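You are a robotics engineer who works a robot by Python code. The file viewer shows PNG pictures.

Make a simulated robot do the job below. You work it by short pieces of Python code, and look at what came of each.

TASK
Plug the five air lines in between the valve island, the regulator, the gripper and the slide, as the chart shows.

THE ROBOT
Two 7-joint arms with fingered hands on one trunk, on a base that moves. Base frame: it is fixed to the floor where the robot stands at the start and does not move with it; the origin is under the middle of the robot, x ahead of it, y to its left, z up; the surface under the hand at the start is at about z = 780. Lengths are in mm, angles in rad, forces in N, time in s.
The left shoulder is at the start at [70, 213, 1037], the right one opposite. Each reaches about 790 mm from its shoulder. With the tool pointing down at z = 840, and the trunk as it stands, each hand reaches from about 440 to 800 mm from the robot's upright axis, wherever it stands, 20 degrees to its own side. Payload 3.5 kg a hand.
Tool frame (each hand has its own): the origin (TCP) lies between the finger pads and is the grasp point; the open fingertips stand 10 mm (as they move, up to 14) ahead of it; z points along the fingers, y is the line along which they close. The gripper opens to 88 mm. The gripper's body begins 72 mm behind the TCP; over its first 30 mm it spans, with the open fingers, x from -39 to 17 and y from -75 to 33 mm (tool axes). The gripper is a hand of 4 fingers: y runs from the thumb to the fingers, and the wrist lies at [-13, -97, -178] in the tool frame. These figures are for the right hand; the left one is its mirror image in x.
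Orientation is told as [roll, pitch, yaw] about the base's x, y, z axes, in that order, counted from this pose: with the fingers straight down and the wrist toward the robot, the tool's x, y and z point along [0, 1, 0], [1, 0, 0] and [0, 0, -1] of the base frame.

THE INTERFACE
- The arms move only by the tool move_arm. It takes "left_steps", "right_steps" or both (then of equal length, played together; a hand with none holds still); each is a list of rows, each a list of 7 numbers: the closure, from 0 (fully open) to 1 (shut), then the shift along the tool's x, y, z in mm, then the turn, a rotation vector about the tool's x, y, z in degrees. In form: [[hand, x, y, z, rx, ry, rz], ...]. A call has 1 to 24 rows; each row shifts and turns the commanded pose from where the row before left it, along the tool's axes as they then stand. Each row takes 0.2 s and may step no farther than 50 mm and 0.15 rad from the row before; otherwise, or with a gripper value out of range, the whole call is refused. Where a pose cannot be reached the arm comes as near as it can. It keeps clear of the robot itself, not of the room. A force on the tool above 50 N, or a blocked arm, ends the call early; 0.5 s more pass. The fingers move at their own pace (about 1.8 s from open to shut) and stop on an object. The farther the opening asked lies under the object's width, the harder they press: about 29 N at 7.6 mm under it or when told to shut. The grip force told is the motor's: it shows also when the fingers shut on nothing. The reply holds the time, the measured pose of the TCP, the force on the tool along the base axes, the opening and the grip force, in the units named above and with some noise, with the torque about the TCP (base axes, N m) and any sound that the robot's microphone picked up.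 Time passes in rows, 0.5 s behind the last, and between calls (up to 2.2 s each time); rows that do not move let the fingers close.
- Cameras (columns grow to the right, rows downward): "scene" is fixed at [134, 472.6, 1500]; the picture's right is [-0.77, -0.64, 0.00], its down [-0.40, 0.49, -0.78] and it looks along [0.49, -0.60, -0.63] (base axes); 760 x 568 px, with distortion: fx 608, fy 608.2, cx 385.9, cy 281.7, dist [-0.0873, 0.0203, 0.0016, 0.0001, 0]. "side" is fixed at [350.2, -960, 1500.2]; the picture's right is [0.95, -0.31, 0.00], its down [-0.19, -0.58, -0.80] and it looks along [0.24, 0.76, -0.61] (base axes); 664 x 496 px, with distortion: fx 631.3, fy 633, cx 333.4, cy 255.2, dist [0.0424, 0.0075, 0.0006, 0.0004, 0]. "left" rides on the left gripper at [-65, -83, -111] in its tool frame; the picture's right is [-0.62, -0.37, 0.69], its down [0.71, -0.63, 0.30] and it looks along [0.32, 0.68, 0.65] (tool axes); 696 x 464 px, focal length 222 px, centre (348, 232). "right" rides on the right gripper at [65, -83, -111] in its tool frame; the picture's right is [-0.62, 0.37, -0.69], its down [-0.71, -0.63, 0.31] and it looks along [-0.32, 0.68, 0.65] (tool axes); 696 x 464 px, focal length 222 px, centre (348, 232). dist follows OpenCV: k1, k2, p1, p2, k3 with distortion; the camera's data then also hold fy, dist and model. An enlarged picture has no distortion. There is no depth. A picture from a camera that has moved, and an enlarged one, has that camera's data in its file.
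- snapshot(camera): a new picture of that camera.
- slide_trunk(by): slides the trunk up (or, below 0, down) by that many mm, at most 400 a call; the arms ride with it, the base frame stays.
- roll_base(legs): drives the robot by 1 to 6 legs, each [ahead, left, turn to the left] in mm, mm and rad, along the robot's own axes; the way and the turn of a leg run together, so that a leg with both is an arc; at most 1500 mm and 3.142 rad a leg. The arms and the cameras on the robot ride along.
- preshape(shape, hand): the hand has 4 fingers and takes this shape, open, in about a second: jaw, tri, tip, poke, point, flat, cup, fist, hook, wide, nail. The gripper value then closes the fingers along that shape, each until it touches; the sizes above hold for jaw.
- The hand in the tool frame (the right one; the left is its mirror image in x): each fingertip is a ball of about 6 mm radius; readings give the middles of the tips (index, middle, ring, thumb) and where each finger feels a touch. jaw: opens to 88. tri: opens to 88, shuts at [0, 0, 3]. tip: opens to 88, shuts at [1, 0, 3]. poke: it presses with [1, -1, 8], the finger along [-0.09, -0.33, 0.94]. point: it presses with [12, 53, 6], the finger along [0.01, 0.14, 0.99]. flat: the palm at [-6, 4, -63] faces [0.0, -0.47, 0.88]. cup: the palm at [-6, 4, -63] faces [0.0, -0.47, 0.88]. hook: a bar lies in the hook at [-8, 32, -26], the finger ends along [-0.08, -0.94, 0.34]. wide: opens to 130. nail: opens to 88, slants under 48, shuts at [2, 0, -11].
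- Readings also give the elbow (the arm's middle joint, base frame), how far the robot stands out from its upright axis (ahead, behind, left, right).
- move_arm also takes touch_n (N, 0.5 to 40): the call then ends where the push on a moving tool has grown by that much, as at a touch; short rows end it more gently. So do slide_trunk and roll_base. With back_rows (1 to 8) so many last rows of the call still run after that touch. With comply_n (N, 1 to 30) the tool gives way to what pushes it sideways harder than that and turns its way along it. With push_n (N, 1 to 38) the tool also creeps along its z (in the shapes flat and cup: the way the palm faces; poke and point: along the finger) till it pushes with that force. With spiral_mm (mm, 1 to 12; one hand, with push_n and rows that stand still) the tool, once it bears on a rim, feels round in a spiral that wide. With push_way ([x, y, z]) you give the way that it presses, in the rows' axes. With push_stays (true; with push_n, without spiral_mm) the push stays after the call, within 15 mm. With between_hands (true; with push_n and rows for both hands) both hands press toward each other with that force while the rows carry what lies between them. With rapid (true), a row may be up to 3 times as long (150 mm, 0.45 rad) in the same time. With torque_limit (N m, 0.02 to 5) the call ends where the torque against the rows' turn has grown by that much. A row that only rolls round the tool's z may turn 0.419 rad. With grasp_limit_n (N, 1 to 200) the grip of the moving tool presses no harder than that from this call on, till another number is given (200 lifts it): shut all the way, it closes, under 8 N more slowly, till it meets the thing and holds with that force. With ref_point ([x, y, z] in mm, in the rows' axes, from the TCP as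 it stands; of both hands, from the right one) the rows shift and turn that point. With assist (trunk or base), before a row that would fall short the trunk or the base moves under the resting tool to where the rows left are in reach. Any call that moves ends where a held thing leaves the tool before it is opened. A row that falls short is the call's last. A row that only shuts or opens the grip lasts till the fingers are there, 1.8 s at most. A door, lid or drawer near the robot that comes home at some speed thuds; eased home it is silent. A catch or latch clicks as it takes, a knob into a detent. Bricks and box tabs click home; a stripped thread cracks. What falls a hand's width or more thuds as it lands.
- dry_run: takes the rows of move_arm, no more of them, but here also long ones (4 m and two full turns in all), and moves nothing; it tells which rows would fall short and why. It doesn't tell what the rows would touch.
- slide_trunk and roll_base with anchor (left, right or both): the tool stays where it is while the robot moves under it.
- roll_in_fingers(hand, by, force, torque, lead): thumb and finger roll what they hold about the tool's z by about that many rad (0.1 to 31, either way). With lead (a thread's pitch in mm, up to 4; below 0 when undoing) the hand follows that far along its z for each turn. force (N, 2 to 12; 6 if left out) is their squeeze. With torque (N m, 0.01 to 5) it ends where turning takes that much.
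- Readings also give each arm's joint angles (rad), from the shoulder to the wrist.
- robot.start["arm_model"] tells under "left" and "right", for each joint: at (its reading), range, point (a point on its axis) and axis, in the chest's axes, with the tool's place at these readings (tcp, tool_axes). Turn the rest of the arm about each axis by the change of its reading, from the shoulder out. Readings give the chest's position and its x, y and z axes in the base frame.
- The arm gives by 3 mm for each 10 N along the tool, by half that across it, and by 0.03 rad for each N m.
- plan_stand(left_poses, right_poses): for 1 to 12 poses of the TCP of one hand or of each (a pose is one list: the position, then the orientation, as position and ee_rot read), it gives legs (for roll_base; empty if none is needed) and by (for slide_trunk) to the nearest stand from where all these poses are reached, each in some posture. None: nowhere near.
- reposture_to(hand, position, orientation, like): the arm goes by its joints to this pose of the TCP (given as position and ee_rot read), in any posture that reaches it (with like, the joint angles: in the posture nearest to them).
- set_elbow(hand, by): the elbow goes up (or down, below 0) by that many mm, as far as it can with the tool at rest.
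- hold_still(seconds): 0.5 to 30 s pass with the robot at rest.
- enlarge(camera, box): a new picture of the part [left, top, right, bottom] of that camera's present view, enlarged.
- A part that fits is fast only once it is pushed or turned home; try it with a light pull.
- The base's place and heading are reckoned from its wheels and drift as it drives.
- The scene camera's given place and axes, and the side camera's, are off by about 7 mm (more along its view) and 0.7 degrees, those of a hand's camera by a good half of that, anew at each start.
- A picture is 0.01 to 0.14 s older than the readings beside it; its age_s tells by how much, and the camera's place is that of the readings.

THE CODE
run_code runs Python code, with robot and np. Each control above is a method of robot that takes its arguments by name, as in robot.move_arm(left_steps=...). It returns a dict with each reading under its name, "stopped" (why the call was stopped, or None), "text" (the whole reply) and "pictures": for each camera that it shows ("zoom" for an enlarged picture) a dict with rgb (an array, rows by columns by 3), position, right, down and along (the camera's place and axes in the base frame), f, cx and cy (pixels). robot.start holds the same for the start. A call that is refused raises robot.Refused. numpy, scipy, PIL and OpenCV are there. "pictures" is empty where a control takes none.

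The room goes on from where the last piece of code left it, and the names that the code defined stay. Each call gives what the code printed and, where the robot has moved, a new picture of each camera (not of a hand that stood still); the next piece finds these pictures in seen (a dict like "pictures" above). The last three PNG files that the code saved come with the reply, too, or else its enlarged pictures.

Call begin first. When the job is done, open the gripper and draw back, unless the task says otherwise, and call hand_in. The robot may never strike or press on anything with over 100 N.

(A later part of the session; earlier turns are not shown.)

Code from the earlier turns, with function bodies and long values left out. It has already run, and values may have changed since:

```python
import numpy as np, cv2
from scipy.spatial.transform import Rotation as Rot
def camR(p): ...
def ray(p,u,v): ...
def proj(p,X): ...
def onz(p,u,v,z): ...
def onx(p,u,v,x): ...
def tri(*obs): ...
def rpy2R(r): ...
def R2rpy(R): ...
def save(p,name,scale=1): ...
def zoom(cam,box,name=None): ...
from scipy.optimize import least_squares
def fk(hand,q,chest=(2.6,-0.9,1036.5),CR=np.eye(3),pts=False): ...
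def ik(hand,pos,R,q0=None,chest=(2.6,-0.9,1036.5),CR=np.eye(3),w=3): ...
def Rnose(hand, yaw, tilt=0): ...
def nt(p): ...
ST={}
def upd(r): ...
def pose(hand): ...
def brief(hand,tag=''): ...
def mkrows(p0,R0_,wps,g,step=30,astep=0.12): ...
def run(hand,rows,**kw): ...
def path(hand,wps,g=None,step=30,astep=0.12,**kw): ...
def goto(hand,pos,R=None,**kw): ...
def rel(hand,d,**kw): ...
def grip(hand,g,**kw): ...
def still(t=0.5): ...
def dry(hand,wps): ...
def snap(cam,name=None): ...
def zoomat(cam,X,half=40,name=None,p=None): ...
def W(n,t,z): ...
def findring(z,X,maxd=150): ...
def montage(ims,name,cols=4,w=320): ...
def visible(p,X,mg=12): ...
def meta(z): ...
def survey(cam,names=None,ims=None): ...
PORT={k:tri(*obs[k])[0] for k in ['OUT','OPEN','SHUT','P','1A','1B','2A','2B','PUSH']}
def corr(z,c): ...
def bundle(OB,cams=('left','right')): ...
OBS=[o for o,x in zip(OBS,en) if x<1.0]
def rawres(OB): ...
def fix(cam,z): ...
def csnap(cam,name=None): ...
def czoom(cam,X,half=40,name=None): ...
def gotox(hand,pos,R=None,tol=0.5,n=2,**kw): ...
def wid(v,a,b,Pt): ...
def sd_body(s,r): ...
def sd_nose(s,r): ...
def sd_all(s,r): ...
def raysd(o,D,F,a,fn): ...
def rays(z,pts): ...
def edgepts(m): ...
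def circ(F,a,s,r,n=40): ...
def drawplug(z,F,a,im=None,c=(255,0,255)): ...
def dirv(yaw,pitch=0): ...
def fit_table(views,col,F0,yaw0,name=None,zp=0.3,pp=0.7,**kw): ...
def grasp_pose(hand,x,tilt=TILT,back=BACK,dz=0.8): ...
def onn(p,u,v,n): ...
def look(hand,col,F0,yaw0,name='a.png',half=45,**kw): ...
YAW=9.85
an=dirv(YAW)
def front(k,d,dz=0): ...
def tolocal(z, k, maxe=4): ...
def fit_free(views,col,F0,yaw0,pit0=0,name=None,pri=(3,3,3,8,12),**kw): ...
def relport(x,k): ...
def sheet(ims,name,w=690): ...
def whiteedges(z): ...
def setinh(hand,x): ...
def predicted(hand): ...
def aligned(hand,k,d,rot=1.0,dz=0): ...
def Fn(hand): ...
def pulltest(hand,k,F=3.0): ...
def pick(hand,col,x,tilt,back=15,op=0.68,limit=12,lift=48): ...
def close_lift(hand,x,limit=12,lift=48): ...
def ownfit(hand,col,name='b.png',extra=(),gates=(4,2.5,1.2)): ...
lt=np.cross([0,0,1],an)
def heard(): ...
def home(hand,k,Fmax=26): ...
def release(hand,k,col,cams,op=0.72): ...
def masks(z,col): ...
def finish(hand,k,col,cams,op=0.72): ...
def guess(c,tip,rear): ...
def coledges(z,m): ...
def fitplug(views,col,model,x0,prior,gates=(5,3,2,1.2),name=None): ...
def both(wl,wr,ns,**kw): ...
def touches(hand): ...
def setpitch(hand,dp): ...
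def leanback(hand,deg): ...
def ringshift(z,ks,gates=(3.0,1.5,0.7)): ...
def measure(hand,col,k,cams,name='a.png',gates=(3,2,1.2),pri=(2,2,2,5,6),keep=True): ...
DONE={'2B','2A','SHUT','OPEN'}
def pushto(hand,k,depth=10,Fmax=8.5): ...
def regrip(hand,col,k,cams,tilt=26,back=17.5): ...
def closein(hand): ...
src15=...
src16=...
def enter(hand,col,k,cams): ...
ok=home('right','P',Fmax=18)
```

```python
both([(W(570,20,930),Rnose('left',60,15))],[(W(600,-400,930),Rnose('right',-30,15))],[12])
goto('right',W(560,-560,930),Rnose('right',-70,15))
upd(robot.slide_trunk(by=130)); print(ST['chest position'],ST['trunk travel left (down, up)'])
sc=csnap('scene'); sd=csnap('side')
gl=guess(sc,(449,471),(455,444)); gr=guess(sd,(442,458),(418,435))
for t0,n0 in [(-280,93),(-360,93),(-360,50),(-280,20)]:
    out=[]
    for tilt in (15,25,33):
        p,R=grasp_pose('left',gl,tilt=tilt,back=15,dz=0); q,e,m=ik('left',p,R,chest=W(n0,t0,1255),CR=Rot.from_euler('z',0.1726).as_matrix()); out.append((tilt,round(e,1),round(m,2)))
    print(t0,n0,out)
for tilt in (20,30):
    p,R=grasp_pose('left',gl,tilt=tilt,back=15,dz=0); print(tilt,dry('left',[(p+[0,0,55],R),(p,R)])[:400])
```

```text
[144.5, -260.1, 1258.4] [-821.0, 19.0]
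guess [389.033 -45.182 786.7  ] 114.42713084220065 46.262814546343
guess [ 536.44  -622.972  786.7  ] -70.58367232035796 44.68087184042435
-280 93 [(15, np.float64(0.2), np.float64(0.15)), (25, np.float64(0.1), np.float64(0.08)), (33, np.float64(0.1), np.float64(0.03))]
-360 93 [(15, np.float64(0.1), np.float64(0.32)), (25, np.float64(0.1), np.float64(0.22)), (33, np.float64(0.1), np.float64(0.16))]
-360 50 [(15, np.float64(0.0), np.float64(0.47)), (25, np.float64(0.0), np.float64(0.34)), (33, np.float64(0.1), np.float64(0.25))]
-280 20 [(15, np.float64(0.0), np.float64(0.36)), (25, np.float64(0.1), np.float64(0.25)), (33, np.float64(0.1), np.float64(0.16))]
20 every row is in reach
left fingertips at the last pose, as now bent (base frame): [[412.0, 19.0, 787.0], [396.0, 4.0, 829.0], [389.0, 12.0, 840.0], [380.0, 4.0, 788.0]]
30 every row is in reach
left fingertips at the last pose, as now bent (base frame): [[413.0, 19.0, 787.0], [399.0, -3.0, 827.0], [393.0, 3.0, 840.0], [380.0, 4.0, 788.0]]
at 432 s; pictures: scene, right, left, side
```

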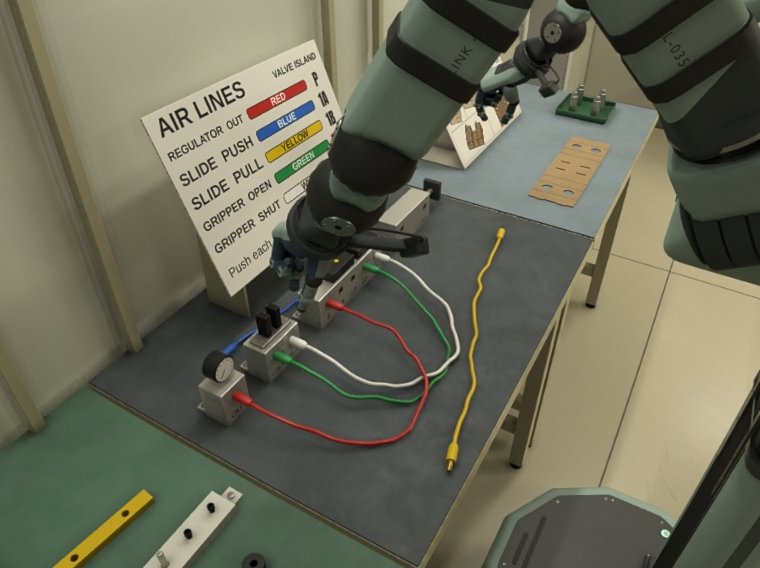

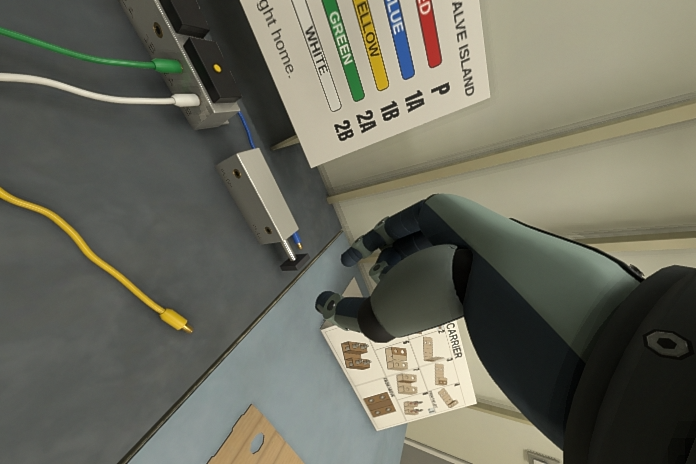

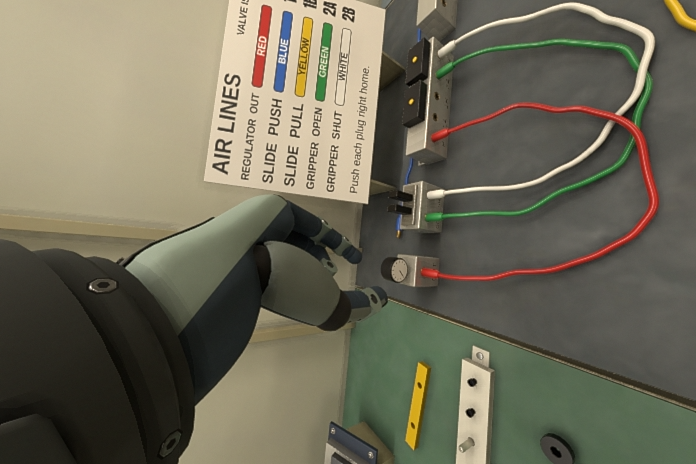

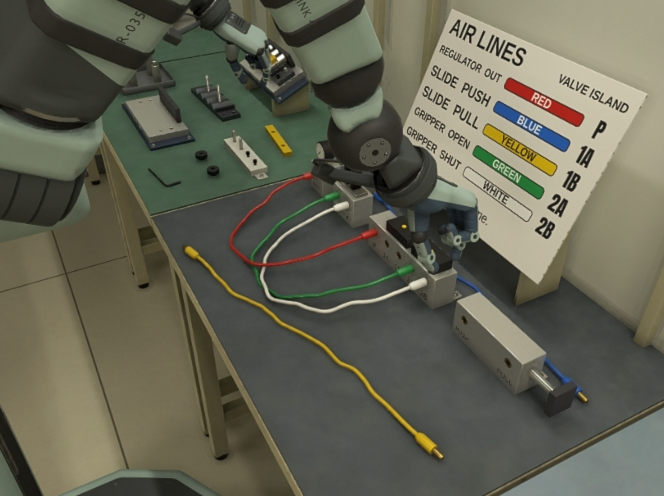

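```python
upd(robot.roll_base(legs=[[0,-90,0]])); print(ST['robot x, y, heading'],ST['chest position'],ST['stopped'])
OBS_old=OBS; OBS=[]; FREE=['1A','1B','PUSH','PULL']
def surv2(cam):
    got=[]; full=csnap(cam)
    for k in FREE:
        if visible(full,PORT[k],20):
            z=czoom(cam,PORT[k],40); b=findring(z,PORT[k])
            if b and 13<b[2]<19: OBS.append((z,k,np.array(b[1][0]),cam)); got.append(k)
    return got
for h,n,t,z,yaw,tilt in [('right',580,-590,920,-20,15),('right',590,-480,900,-10,25),('right',560,-560,930,-60,10)]:
    goto(h,W(n,t,z),Rnose(h,yaw,tilt)); still(); print(ST['stopped'],surv2(h))
for h,n,t,z,yaw,tilt in [('left',580,-170,920,40,20),('left',595,-220,910,20,25),('left',560,-130,930,70,10)]:
    goto(h,W(n,t,z),Rnose(h,yaw,tilt)); still(); print(ST['stopped'],surv2(h))
c0=np.mean([PORT[k] for k in FREE],0)
def Tf(q,X): return Rot.from_euler('z',q[3]).apply(X-c0)+c0+q[:3]
def res(q): return np.concatenate([(proj(z,Tf(q,PORT[k]))-uv)*((PORT[k]-z['position'])@z['along'])/z['f'] for z,k,uv,cam in OBS]+[[q[2]*2,q[3]*100]])
s=least_squares(res,np.zeros(4),loss='soft_l1',x_scale=[1,1,1,.002]); print(s.x,np.degrees(s.x[3]),res(s.x).round(1))
```

```text
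[153.1, -352.0, 0.172] [158.5, -352.6, 1257.2] None
None ['1A', '1B', 'PUSH', 'PULL']
None ['1A', '1B', 'PULL']
None ['1B', 'PUSH', 'PULL']
None ['1A', '1B', 'PUSH', 'PULL']
None ['1B', 'PUSH', 'PULL']
None ['1A', '1B']
[ 0.535 -0.821 -0.053  0.001] 0.05422008256455751 [ 0.6  0.3  0.7  0.3  1.   1.1  1.   1.1 -0.5  0.1 -0.4  0.1  0.  -0.6 -0.2 -0.7  0.2 -0.5  0.1 -1.   0.5  0.4  0.6  0.4  0.5  0.1  0.7  0.   0.1 -0.8 -0.2
 -1.3 -0.3 -1.7  0.   0.  -0.1  0.  -0.1  0.1]
at 448 s; pictures: scene, right, left, side, 999_zoom.png, 1004_zoom.png, 1006_zoom.png
```

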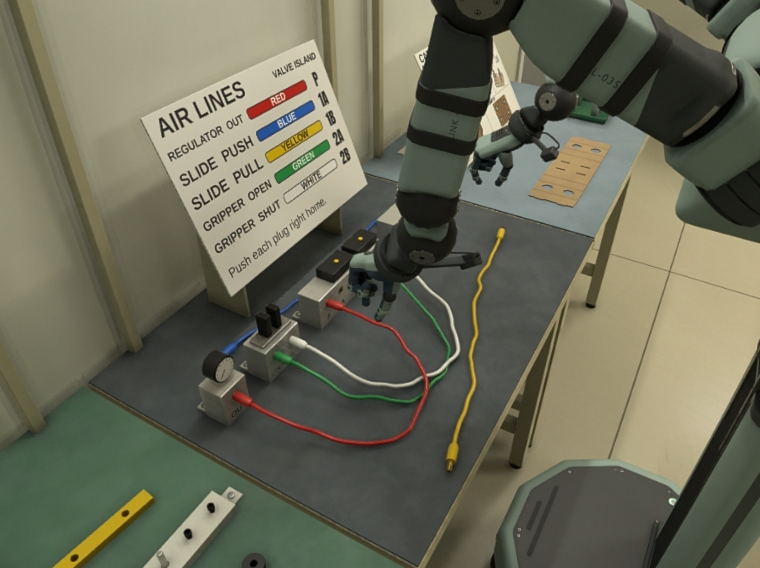

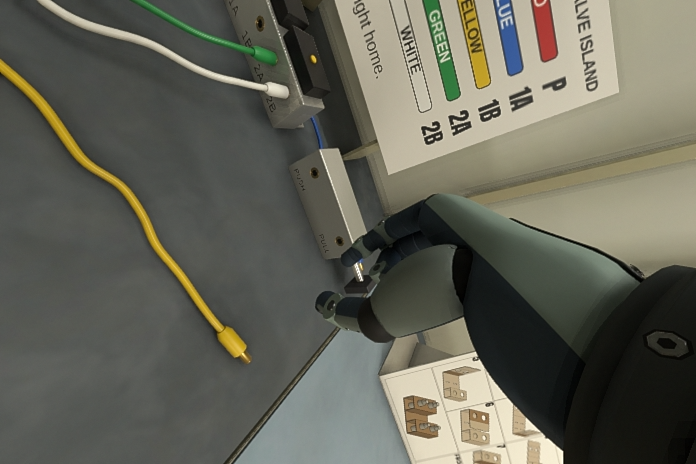

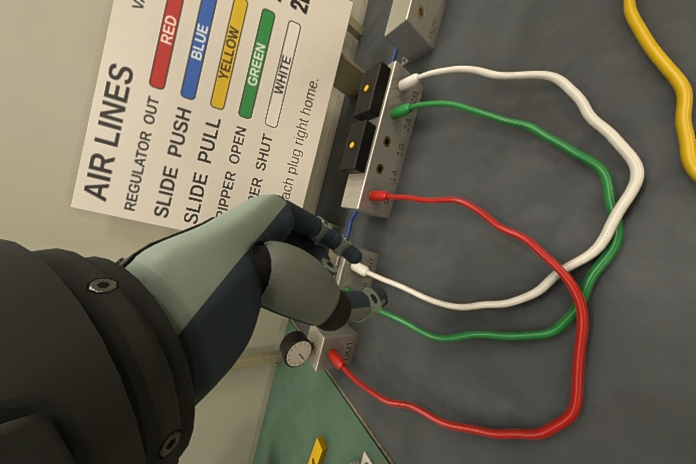

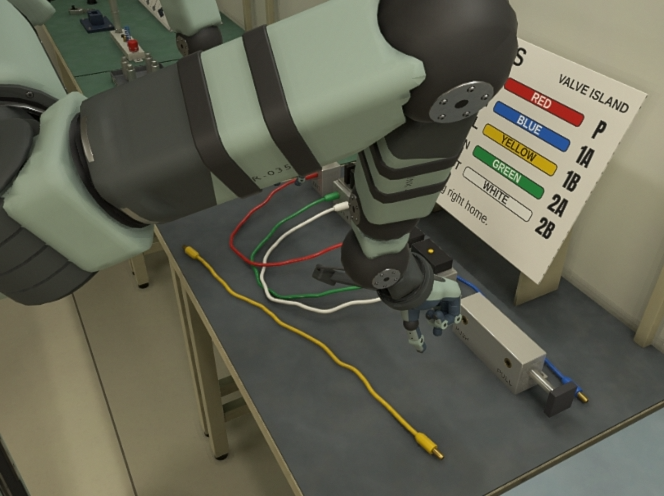

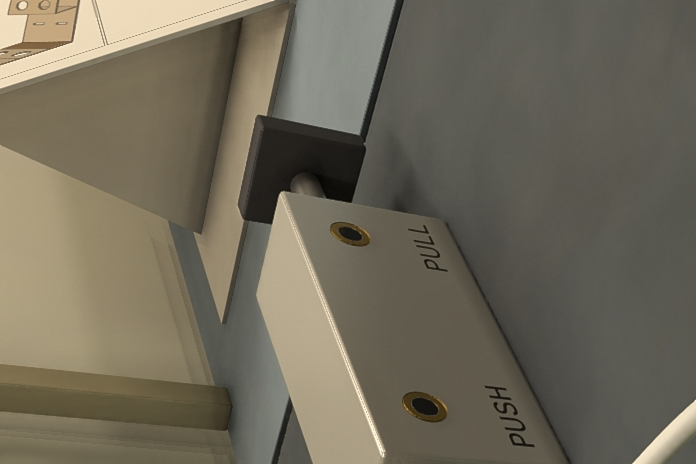

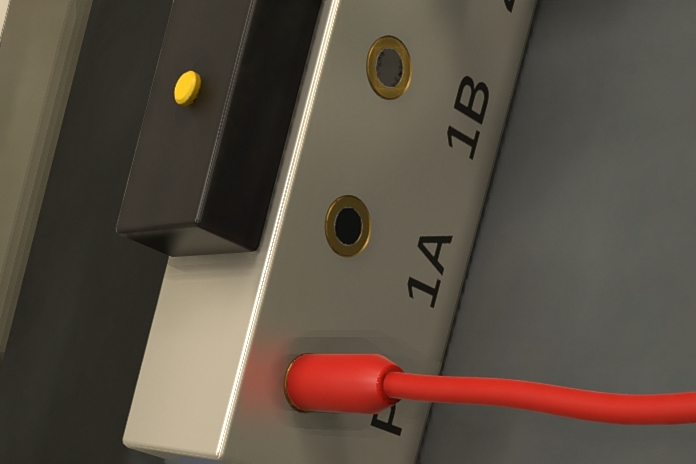

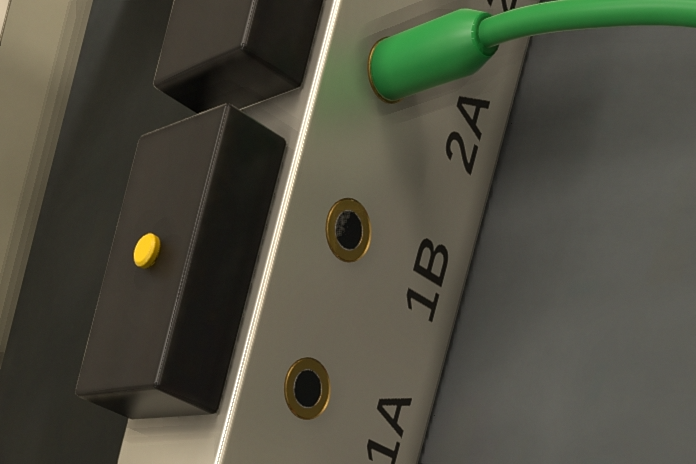

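```python
for k in PORT: PORT[k]=Tf(s.x,PORT[k])
SH={}
for h,g in (('left',gl),('right',gr)):
    p,R=grasp_pose(h,g,tilt=30,back=15,dz=0); print(h,dry(h,[(p+[0,0,55],R),(p,R)])[:40])
    path(h,[(p+[0,0,110],R),(p+[0,0,50],R)],g=0.68); brief(h); print(ST[h+'_joint angles'],ST[h+'_elbow'])
xl=look('left','yellow',gl[:3],gl[3],'a.png'); xr=look('right','yellow',gr[:3],gr[3],'b.png')
```

```text
left every row is in reach
left fingertips at
 left pos [396.7, 4.6, 838.9] rpy [29.7  0.3 24.4] F [0.5, 0.9, -0.4] w 29.4 gf 0.0 stop None []
[1.492, -0.291, 0.087, 2.241, 1.246, 0.707, 1.234] [479.5, -169.1, 1207.2]
right every row is in reach
right fingertips a
 right pos [631.2, -504.5, 840.3] rpy [-30.2  -0.2  19.5] F [0.8, -1.4, 0.0] w 29.6 gf 0.1 stop None []
[1.676, 0.049, 0.4, 1.936, 1.011, 0.887, 0.089] [552.7, -502.2, 1262.8]
yellow F [390.404  20.982 786.713] nt [388.116 -47.13  786.713] yaw 115.6 pitch -0.2 good [166]
yellow F [ 636.092 -520.905  786.919] nt [ 535.974 -623.447  786.919] yaw -69.5 pitch 0.4 good [191]
at 454 s; pictures: scene, right, left, side, a.png, b.png
```

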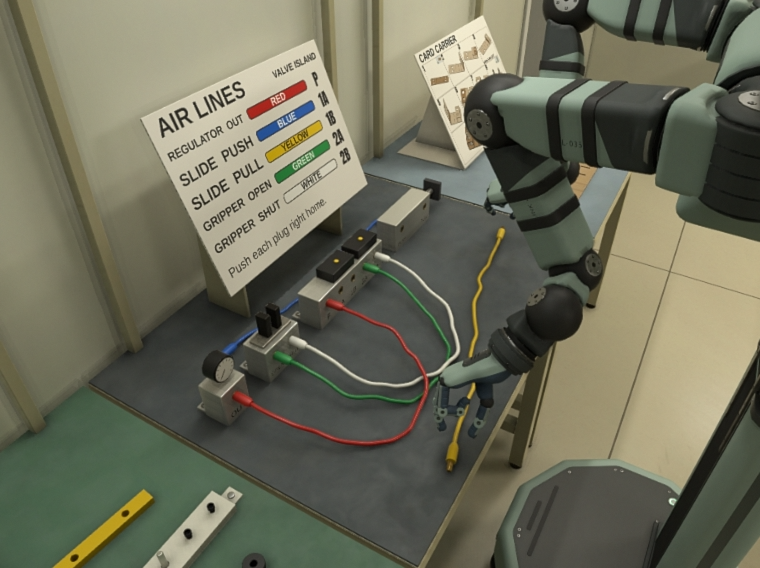

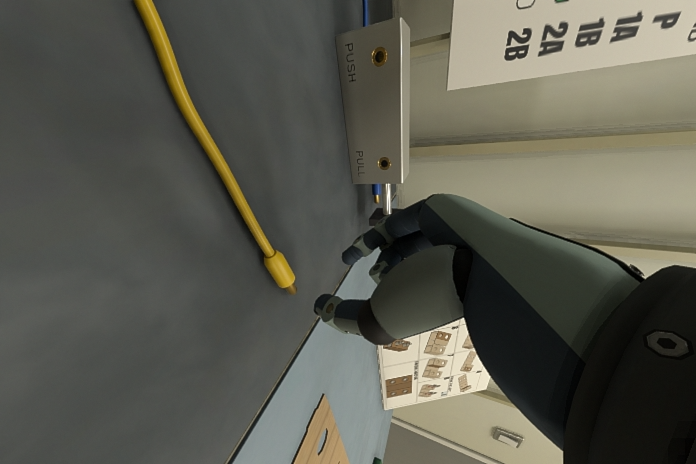

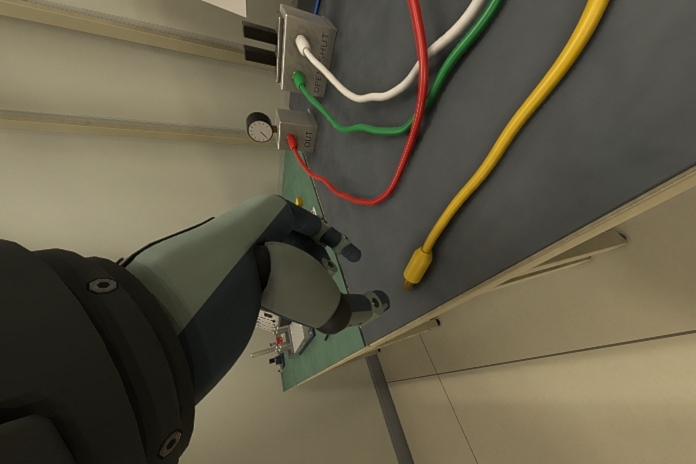

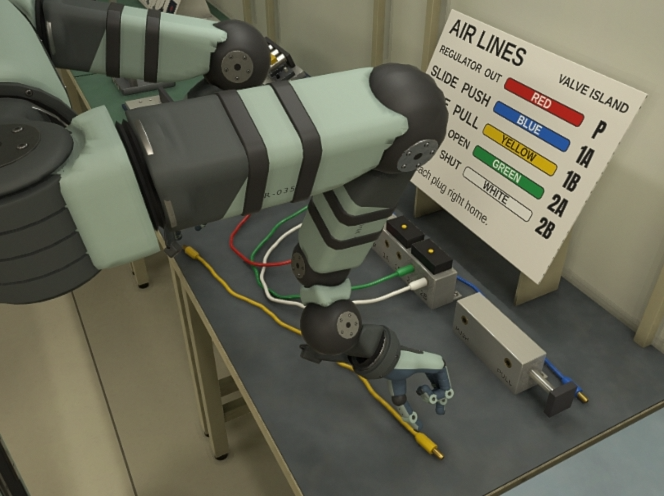

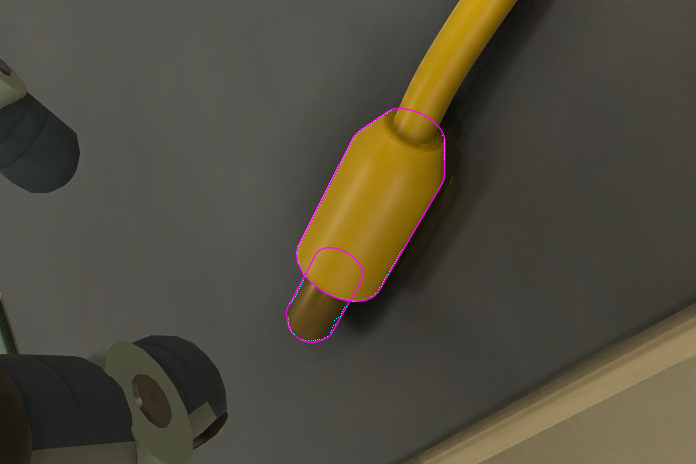

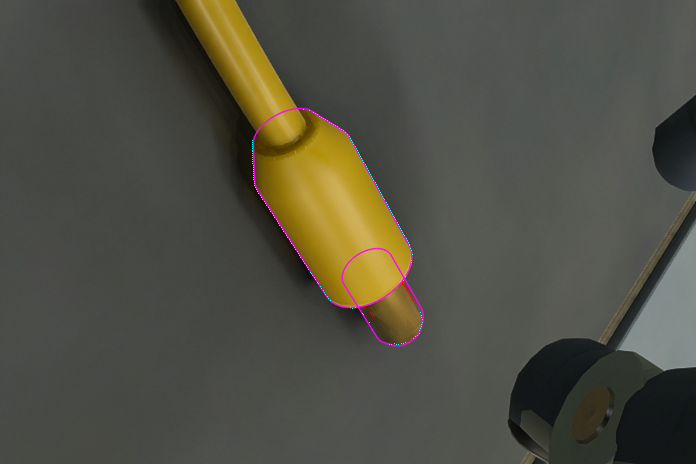

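```python
b_=pick('right','yellow',xr,30)
if b_ is not None:
    close_lift('right',b_,lift=0)
    a_=pick('left','yellow',xl,35,back=16.5); print(ST['left_joint angles'])
    if a_ is not None:
        close_lift('left',a_,lift=0)
        both([(pose('left')[0]+W(3,-8,45),None)],[(pose('right')[0]+W(-2,8,45),None)],[8]); still(); brief('left'); brief('right')
        ownfit('left','yellow',name='a.png'); ownfit('right','yellow',name='b.png')
```

```text
yellow F [ 635.573 -519.501  786.822] nt [ 535.707 -621.974  786.822] yaw -69.0 pitch 0.0 good [166]
STOPPED stopped in row 6 (right hand): the force on the tool changed by as much as was asked; the commanded pose now lies on the row's line, as far along as the tool got
down right pos [629.0, -505.7, 789.2] rpy [-30.   0.  21.] F [0.5, 0.7, 0.1] w 29.8 gf 0.1 stop stopped in row 6 (right hand): the force on the tool changed by as much as was asked; the commanded pose now lies on the row's line, as far along as the tool got []
aim [ 629.649 -504.101  789.412]
shut right pos [629.5, -505.5, 789.5] rpy [-30.1  -0.3  21. ] F [0.7, 0.36, 4.06] w 6.7 gf 11.7 stop None ['right_touch: [[0.5, 8.3, 5.4], -, -, [1.1, -6.7, 2.8]]']
in hand (array([-11.85 ,  -1.   ,   9.962]), array([-0.866,  0.   ,  0.501]))
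yellow F [390.457  23.295 786.889] nt [388.57  -44.861 786.889] yaw 115.9 pitch -0.1 good [113]
STOPPED stopped in row 6 (left hand): the force on the tool changed by as much as was asked; the commanded pose now lies on the row's line, as far along as the tool got
down left pos [395.9, 8.7, 790.5] rpy [34.9  0.1 26.1] F [0.2, -0.8, -0.5] w 29.5 gf 0.0 stop stopped in row 6 (left hand): the force on the tool changed by as much as was asked; the commanded pose now lies on the row's line, as far along as the tool got ['right_touch: [[0.5, 6.5, 4.3], -, -, [0.5, -7.9, 3.6]]']
aim [398.401   6.897 789.361]
[1.337, -0.276, 0.075, 1.984, 1.234, 0.595, 1.08]
shut left pos [396.6, 6.9, 789.7] rpy [35.  -0.2 26. ] F [0.63, 0.43, 3.83] w 5.7 gf 11.9 stop None ['left_touch: [[-1.3, 7.6, 4.5], -, -, [-0.2, -6.4, 3.3]]', 'right_touch: [[2.6, 8.6, 4.3], -, -, [1.5, -5.9, 2.9]]']
in hand (array([12.673, -1.   , 12.293]), array([0.819, 0.002, 0.574]))
 left pos [401.5, 1.4, 834.0] rpy [35.   0.2 25.9] F [0.11, 0.11, -0.05] w 7.5 gf 5.1 stop None ['left_touch: [[0.3, 7.4, 2.8], -, -, [0.5, -6.4, 3.2]]', 'right_touch: [[-0.2, 6.1, 3.9], -, -, [-0.3, -6.2, 3.0]]']
 right pos [626.0, -498.3, 836.4] rpy [-29.9  -0.1  21. ] F [0.23, -0.3, 0.14] w 8.5 gf 4.9 stop None ['left_touch: [[0.3, 7.4, 2.8], -, -, [0.5, -6.4, 3.2]]', 'right_touch: [[-0.2, 6.1, 3.9], -, -, [-0.3, -6.2, 3.0]]']
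own fit [-1.892  0.869 -0.287  0.082 -0.003] [109] yaw,pitch [115.928   4.673] (array([11.479, -0.172, 10.916]), array([ 0.864, -0.001,  0.504]))
own fit [ 0.539  0.213  0.363 -0.106 -0.011] [116] yaw,pitch [-69.672   5.95 ] (array([-11.973,  -0.942,   9.024]), array([-0.914, -0.011,  0.406]))
at 472 s; pictures: scene, right, left, side, a.png, b.png
```

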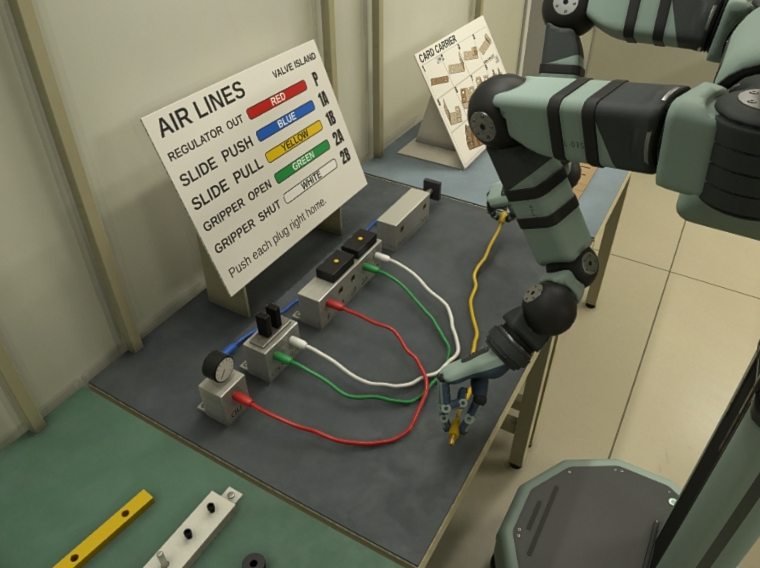

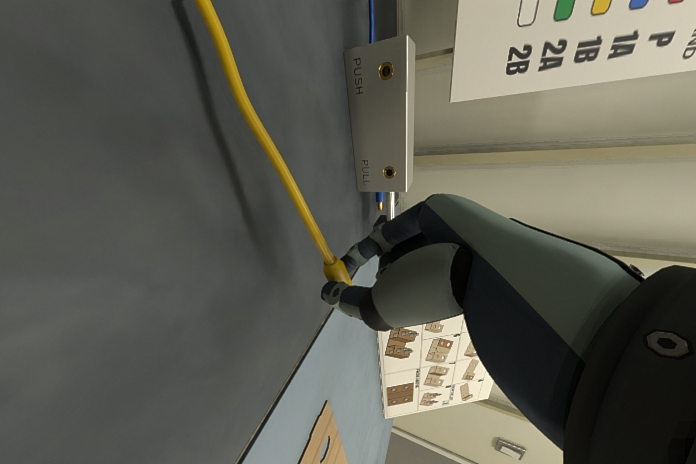

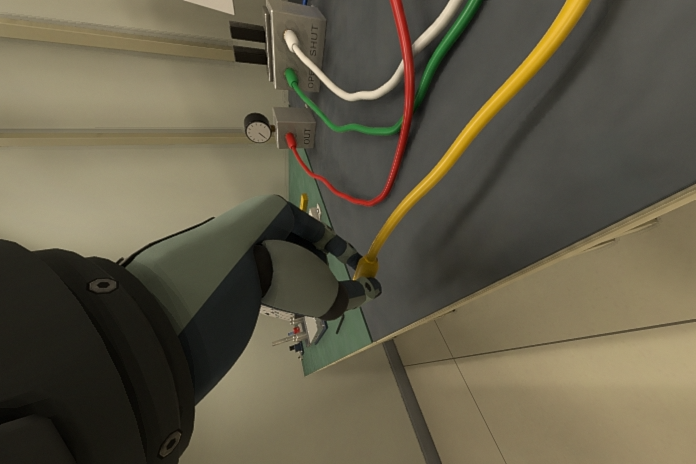

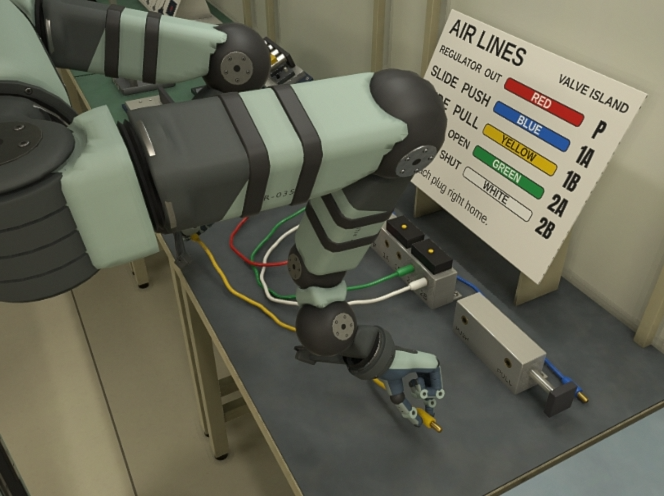

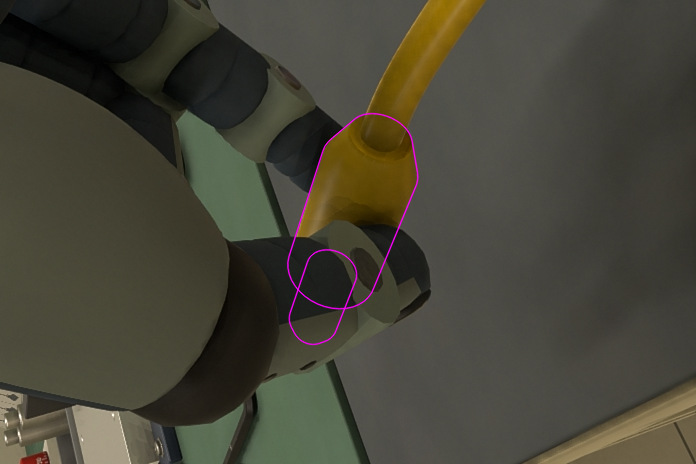

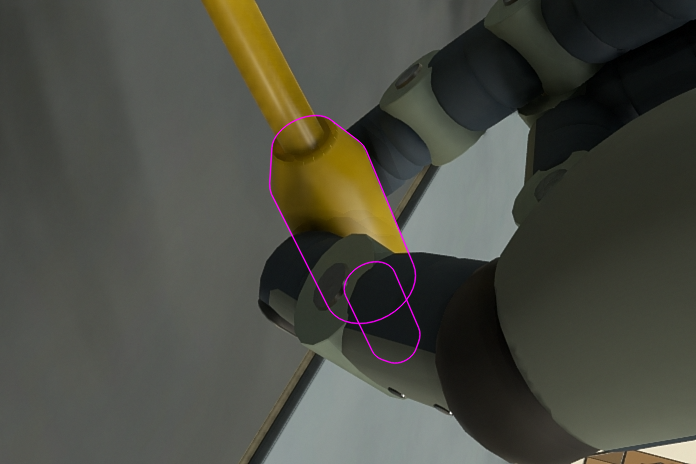

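```python
wl=[(W(425,-75,885),Rnose('left',110,22)),(W(560,-115,895),Rnose('left',82,18))]
wr=[(W(545,-603,885),Rnose('right',-70,18)),(W(580,-635,893),Rnose('right',-58,16))]
print(dry('left',wl)[:40],dry('right',wr)[:40])
r=both(wl,wr,[7,12]); brief('left'); brief('right')
assert not r['stopped']
r=upd(robot.slide_trunk(by=-130,anchor='both')); print(ST['chest position'],r['stopped'])
wl=[(W(610,-190,892),Rnose('left',45,18)),(W(632,-278,880),Rnose('left',18,20)),(front('1B',60,10),Rnose('left',YAW,25))]
wr=[(W(615,-630,888),Rnose('right',-25,16)),(W(632,-590,875),Rnose('right',3,16)),(front('PULL',60,10),Rnose('right',YAW,18))]
print(dry('left',wl)[:40],dry('right',wr)[:40])
both(wl,wr,[9,9,6]); still(); brief('left'); brief('right')
ownfit('left','yellow',name='b.png'); ownfit('right','yellow',name='b.png')
x=measure('right','yellow','PULL',['right','left'],name='a.png',gates=(4,2.5,1.2))
x=measure('left','yellow','1B',['left','right'],name='b.png',gates=(4,2.5,1.2))
```

```text
every row is in reach
left fingertips at every row is in reach
right fingertips a
 left pos [570.6, -17.7, 895.5] rpy [18.1 -0.1 -7.7] F [0.9, -0.4, 0.1] w 5.9 gf 5.1 stop None ['left_touch: [[-1.4, 7.3, 4.8], -, -, [-2.0, -5.9, 2.6]]', 'right_touch: [[0.3, 6.8, 3.2], -, -, [-0.2, -6.7, 3.5]]']
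 right pos [681.1, -522.9, 894.3] rpy [-16.4  -0.2  31.8] F [-0.3, 0.6, -0.4] w 8.5 gf 5.6 stop None ['left_touch: [[-1.4, 7.3, 4.8], -, -, [-2.0, -5.9, 2.6]]', 'right_touch: [[0.3, 6.8, 3.2], -, -, [-0.2, -6.7, 3.5]]']
[158.8, -349.6, 1129.7] None
every row is in reach
left fingertips at every row is in reach
right fingertips a
 left pos [676.7, -173.2, 832.6] rpy [ 24.8  -0.2 -80.7] F [0.28, 0.02, -0.25] w 6.6 gf 5.4 stop None ['left_touch: [[-0.7, 7.1, 4.2], -, -, [-0.8, -6.0, 2.3]]', 'right_touch: [[0.9, 7.6, 3.1], -, -, [0.5, -6.1, 3.1]]']
 right pos [725.0, -454.3, 832.8] rpy [-17.9  -0.4  99.9] F [-0.07, 0.14, -0.44] w 9.4 gf 5.7 stop None ['left_touch: [[-0.7, 7.1, 4.2], -, -, [-0.8, -6.0, 2.3]]', 'right_touch: [[0.9, 7.6, 3.1], -, -, [0.5, -6.1, 3.1]]']
own fit [-0.771  0.454  0.373  0.135 -0.015] [106] yaw,pitch [10.216  2.281] (array([11.542,  0.08 ,  9.605]), array([ 0.924, -0.015,  0.383]))
own fit [-0.177  0.236  0.133 -0.253  0.008] [117] yaw,pitch [9.684 8.423] (array([-13.123,  -0.6  ,   5.917]), array([-0.986, -0.003,  0.164]))
1 right ring shift [1.865 0.479]; left ring shift [-0.891  0.649]; 
 PULL tip rel [-30.146   0.476  11.013] yaw -1.0 pitch 9.8 [95, 98] | predicted [-32.091  -0.017   9.169]
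2 left ring shift [-0.158  0.876]; right ring shift [1.438 0.782]; 
 1B tip rel [-30.367   1.456   6.377] yaw 2.4 pitch 4.5 [90, 108] | predicted [-31.348   0.17    5.27 ]
at 485 s; pictures: scene, right, left, side, a.png, b.png
```

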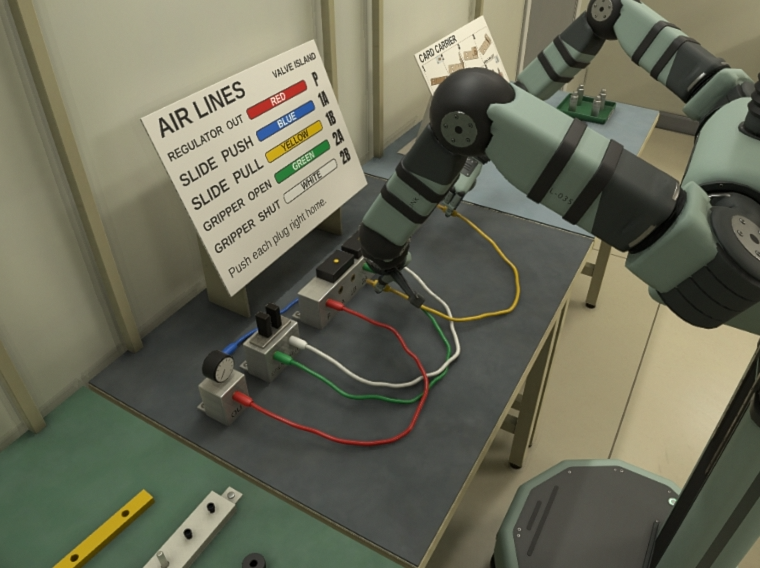

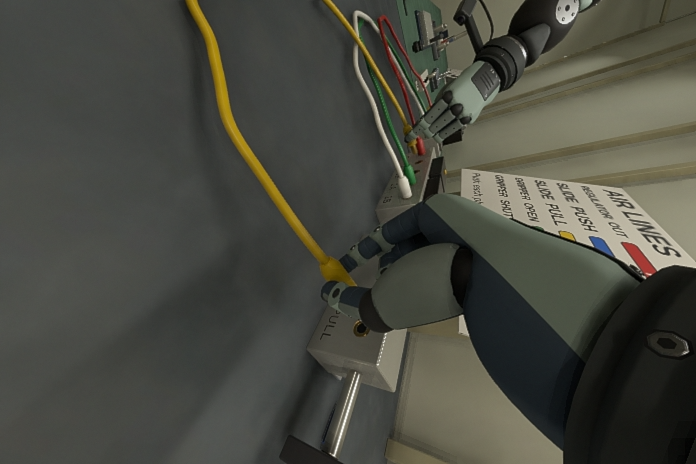

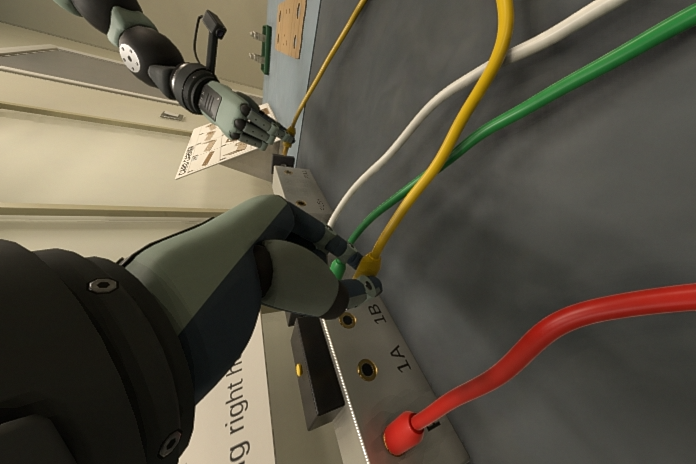

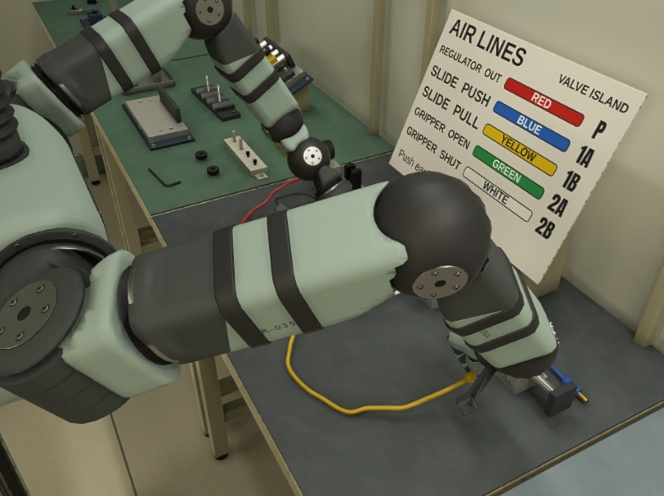

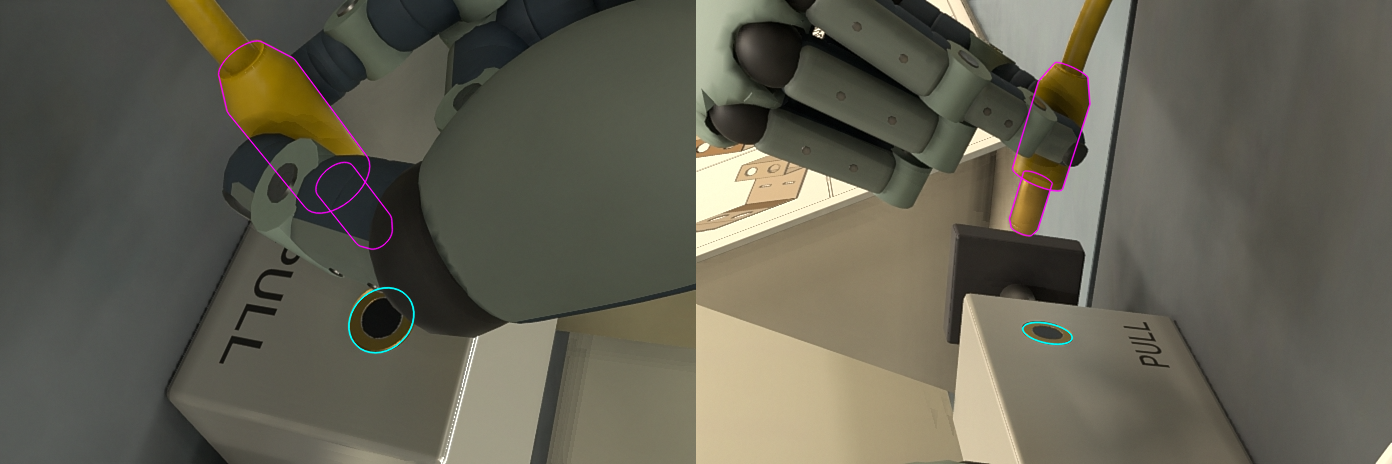

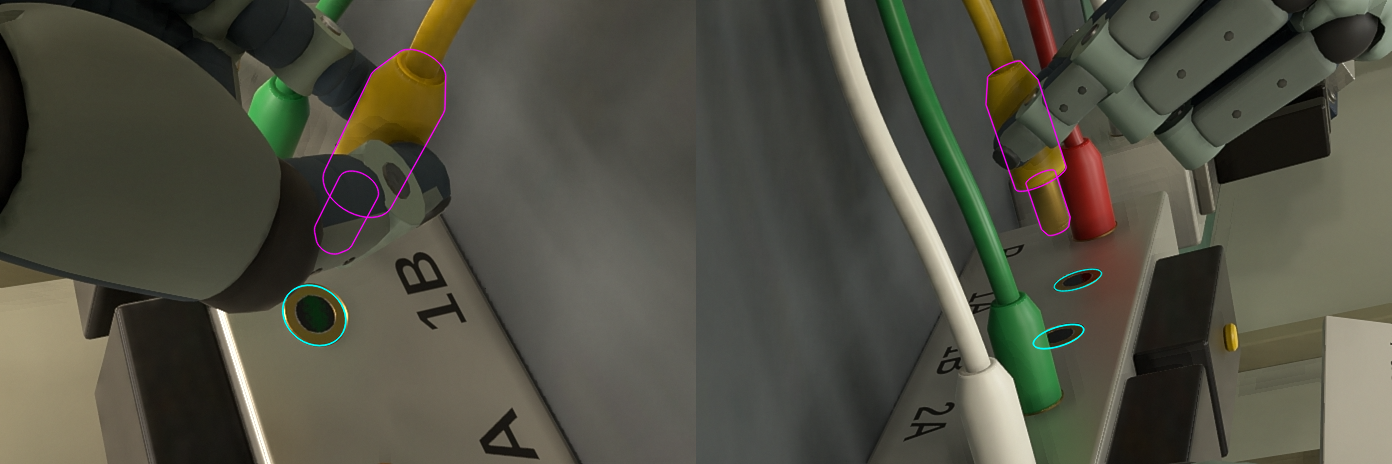

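```python
e=enter('left','yellow','1B',['left','right'])
```

```text
2 left ring shift [ 0.326 -0.562]; right ring shift [1.364 0.846]; 
 1B tip rel [-16.619  -1.058   0.641] yaw -0.1 pitch 0.5 [90, 100] | predicted [-15.721   0.643   1.602]
far left pos [691.3, -170.3, 830.2] rpy [ 20.4  -0.2 -82.8] F [0.14, 0.16, 0.05] w 6.6 gf 5.5 stop None ['left_touch: [[-1.5, 6.8, 4.1], -, -, [-1.1, -5.2, 3.2]]', 'right_touch: [[1.8, 7.0, 3.4], -, -, [1.0, -6.4, 2.8]]']
2 left ring shift [ 0.621 -0.491]; right ring shift [1.138 0.991]; 
 1B tip rel [-4.878 -1.732 -0.653] yaw -3.1 pitch 0.5 [89, 76] | predicted [-5.696 -0.113 -0.559]
STOPPED stopped in row 7 (left hand): the force on the tool changed by as much as was asked; the commanded pose now lies on the row's line, as far along as the tool got
in left pos [711.6, -165.4, 828.0] rpy [ 20.4  -0.2 -83. ] F [-0.1, -1.1, 0.5] w 6.7 gf 9.2 stop stopped in row 7 (left hand): the force on the tool changed by as much as was asked; the commanded pose now lies on the row's line, as far along as the tool got ['left_touch: [[-0.5, 8.7, 3.6], -, -, [-0.4, -4.9, 3.1]]', 'right_touch: [[0.8, 7.8, 3.1], -, -, [0.2, -6.3, 2.9]]']
[ 5.032 -1.384 -1.653] [-0.287 -1.067  0.5  ]
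2 left ring shift [0.016 1.331]; right ring shift [1.064 0.952]; 
 1B tip rel [5.453 0.878 0.785] yaw -1.8 pitch 2.9 [92, 40] | predicted [ 5.032 -1.384 -1.653]
at 491 s; pictures: scene, left, side, c.png, b.png, a.png
```

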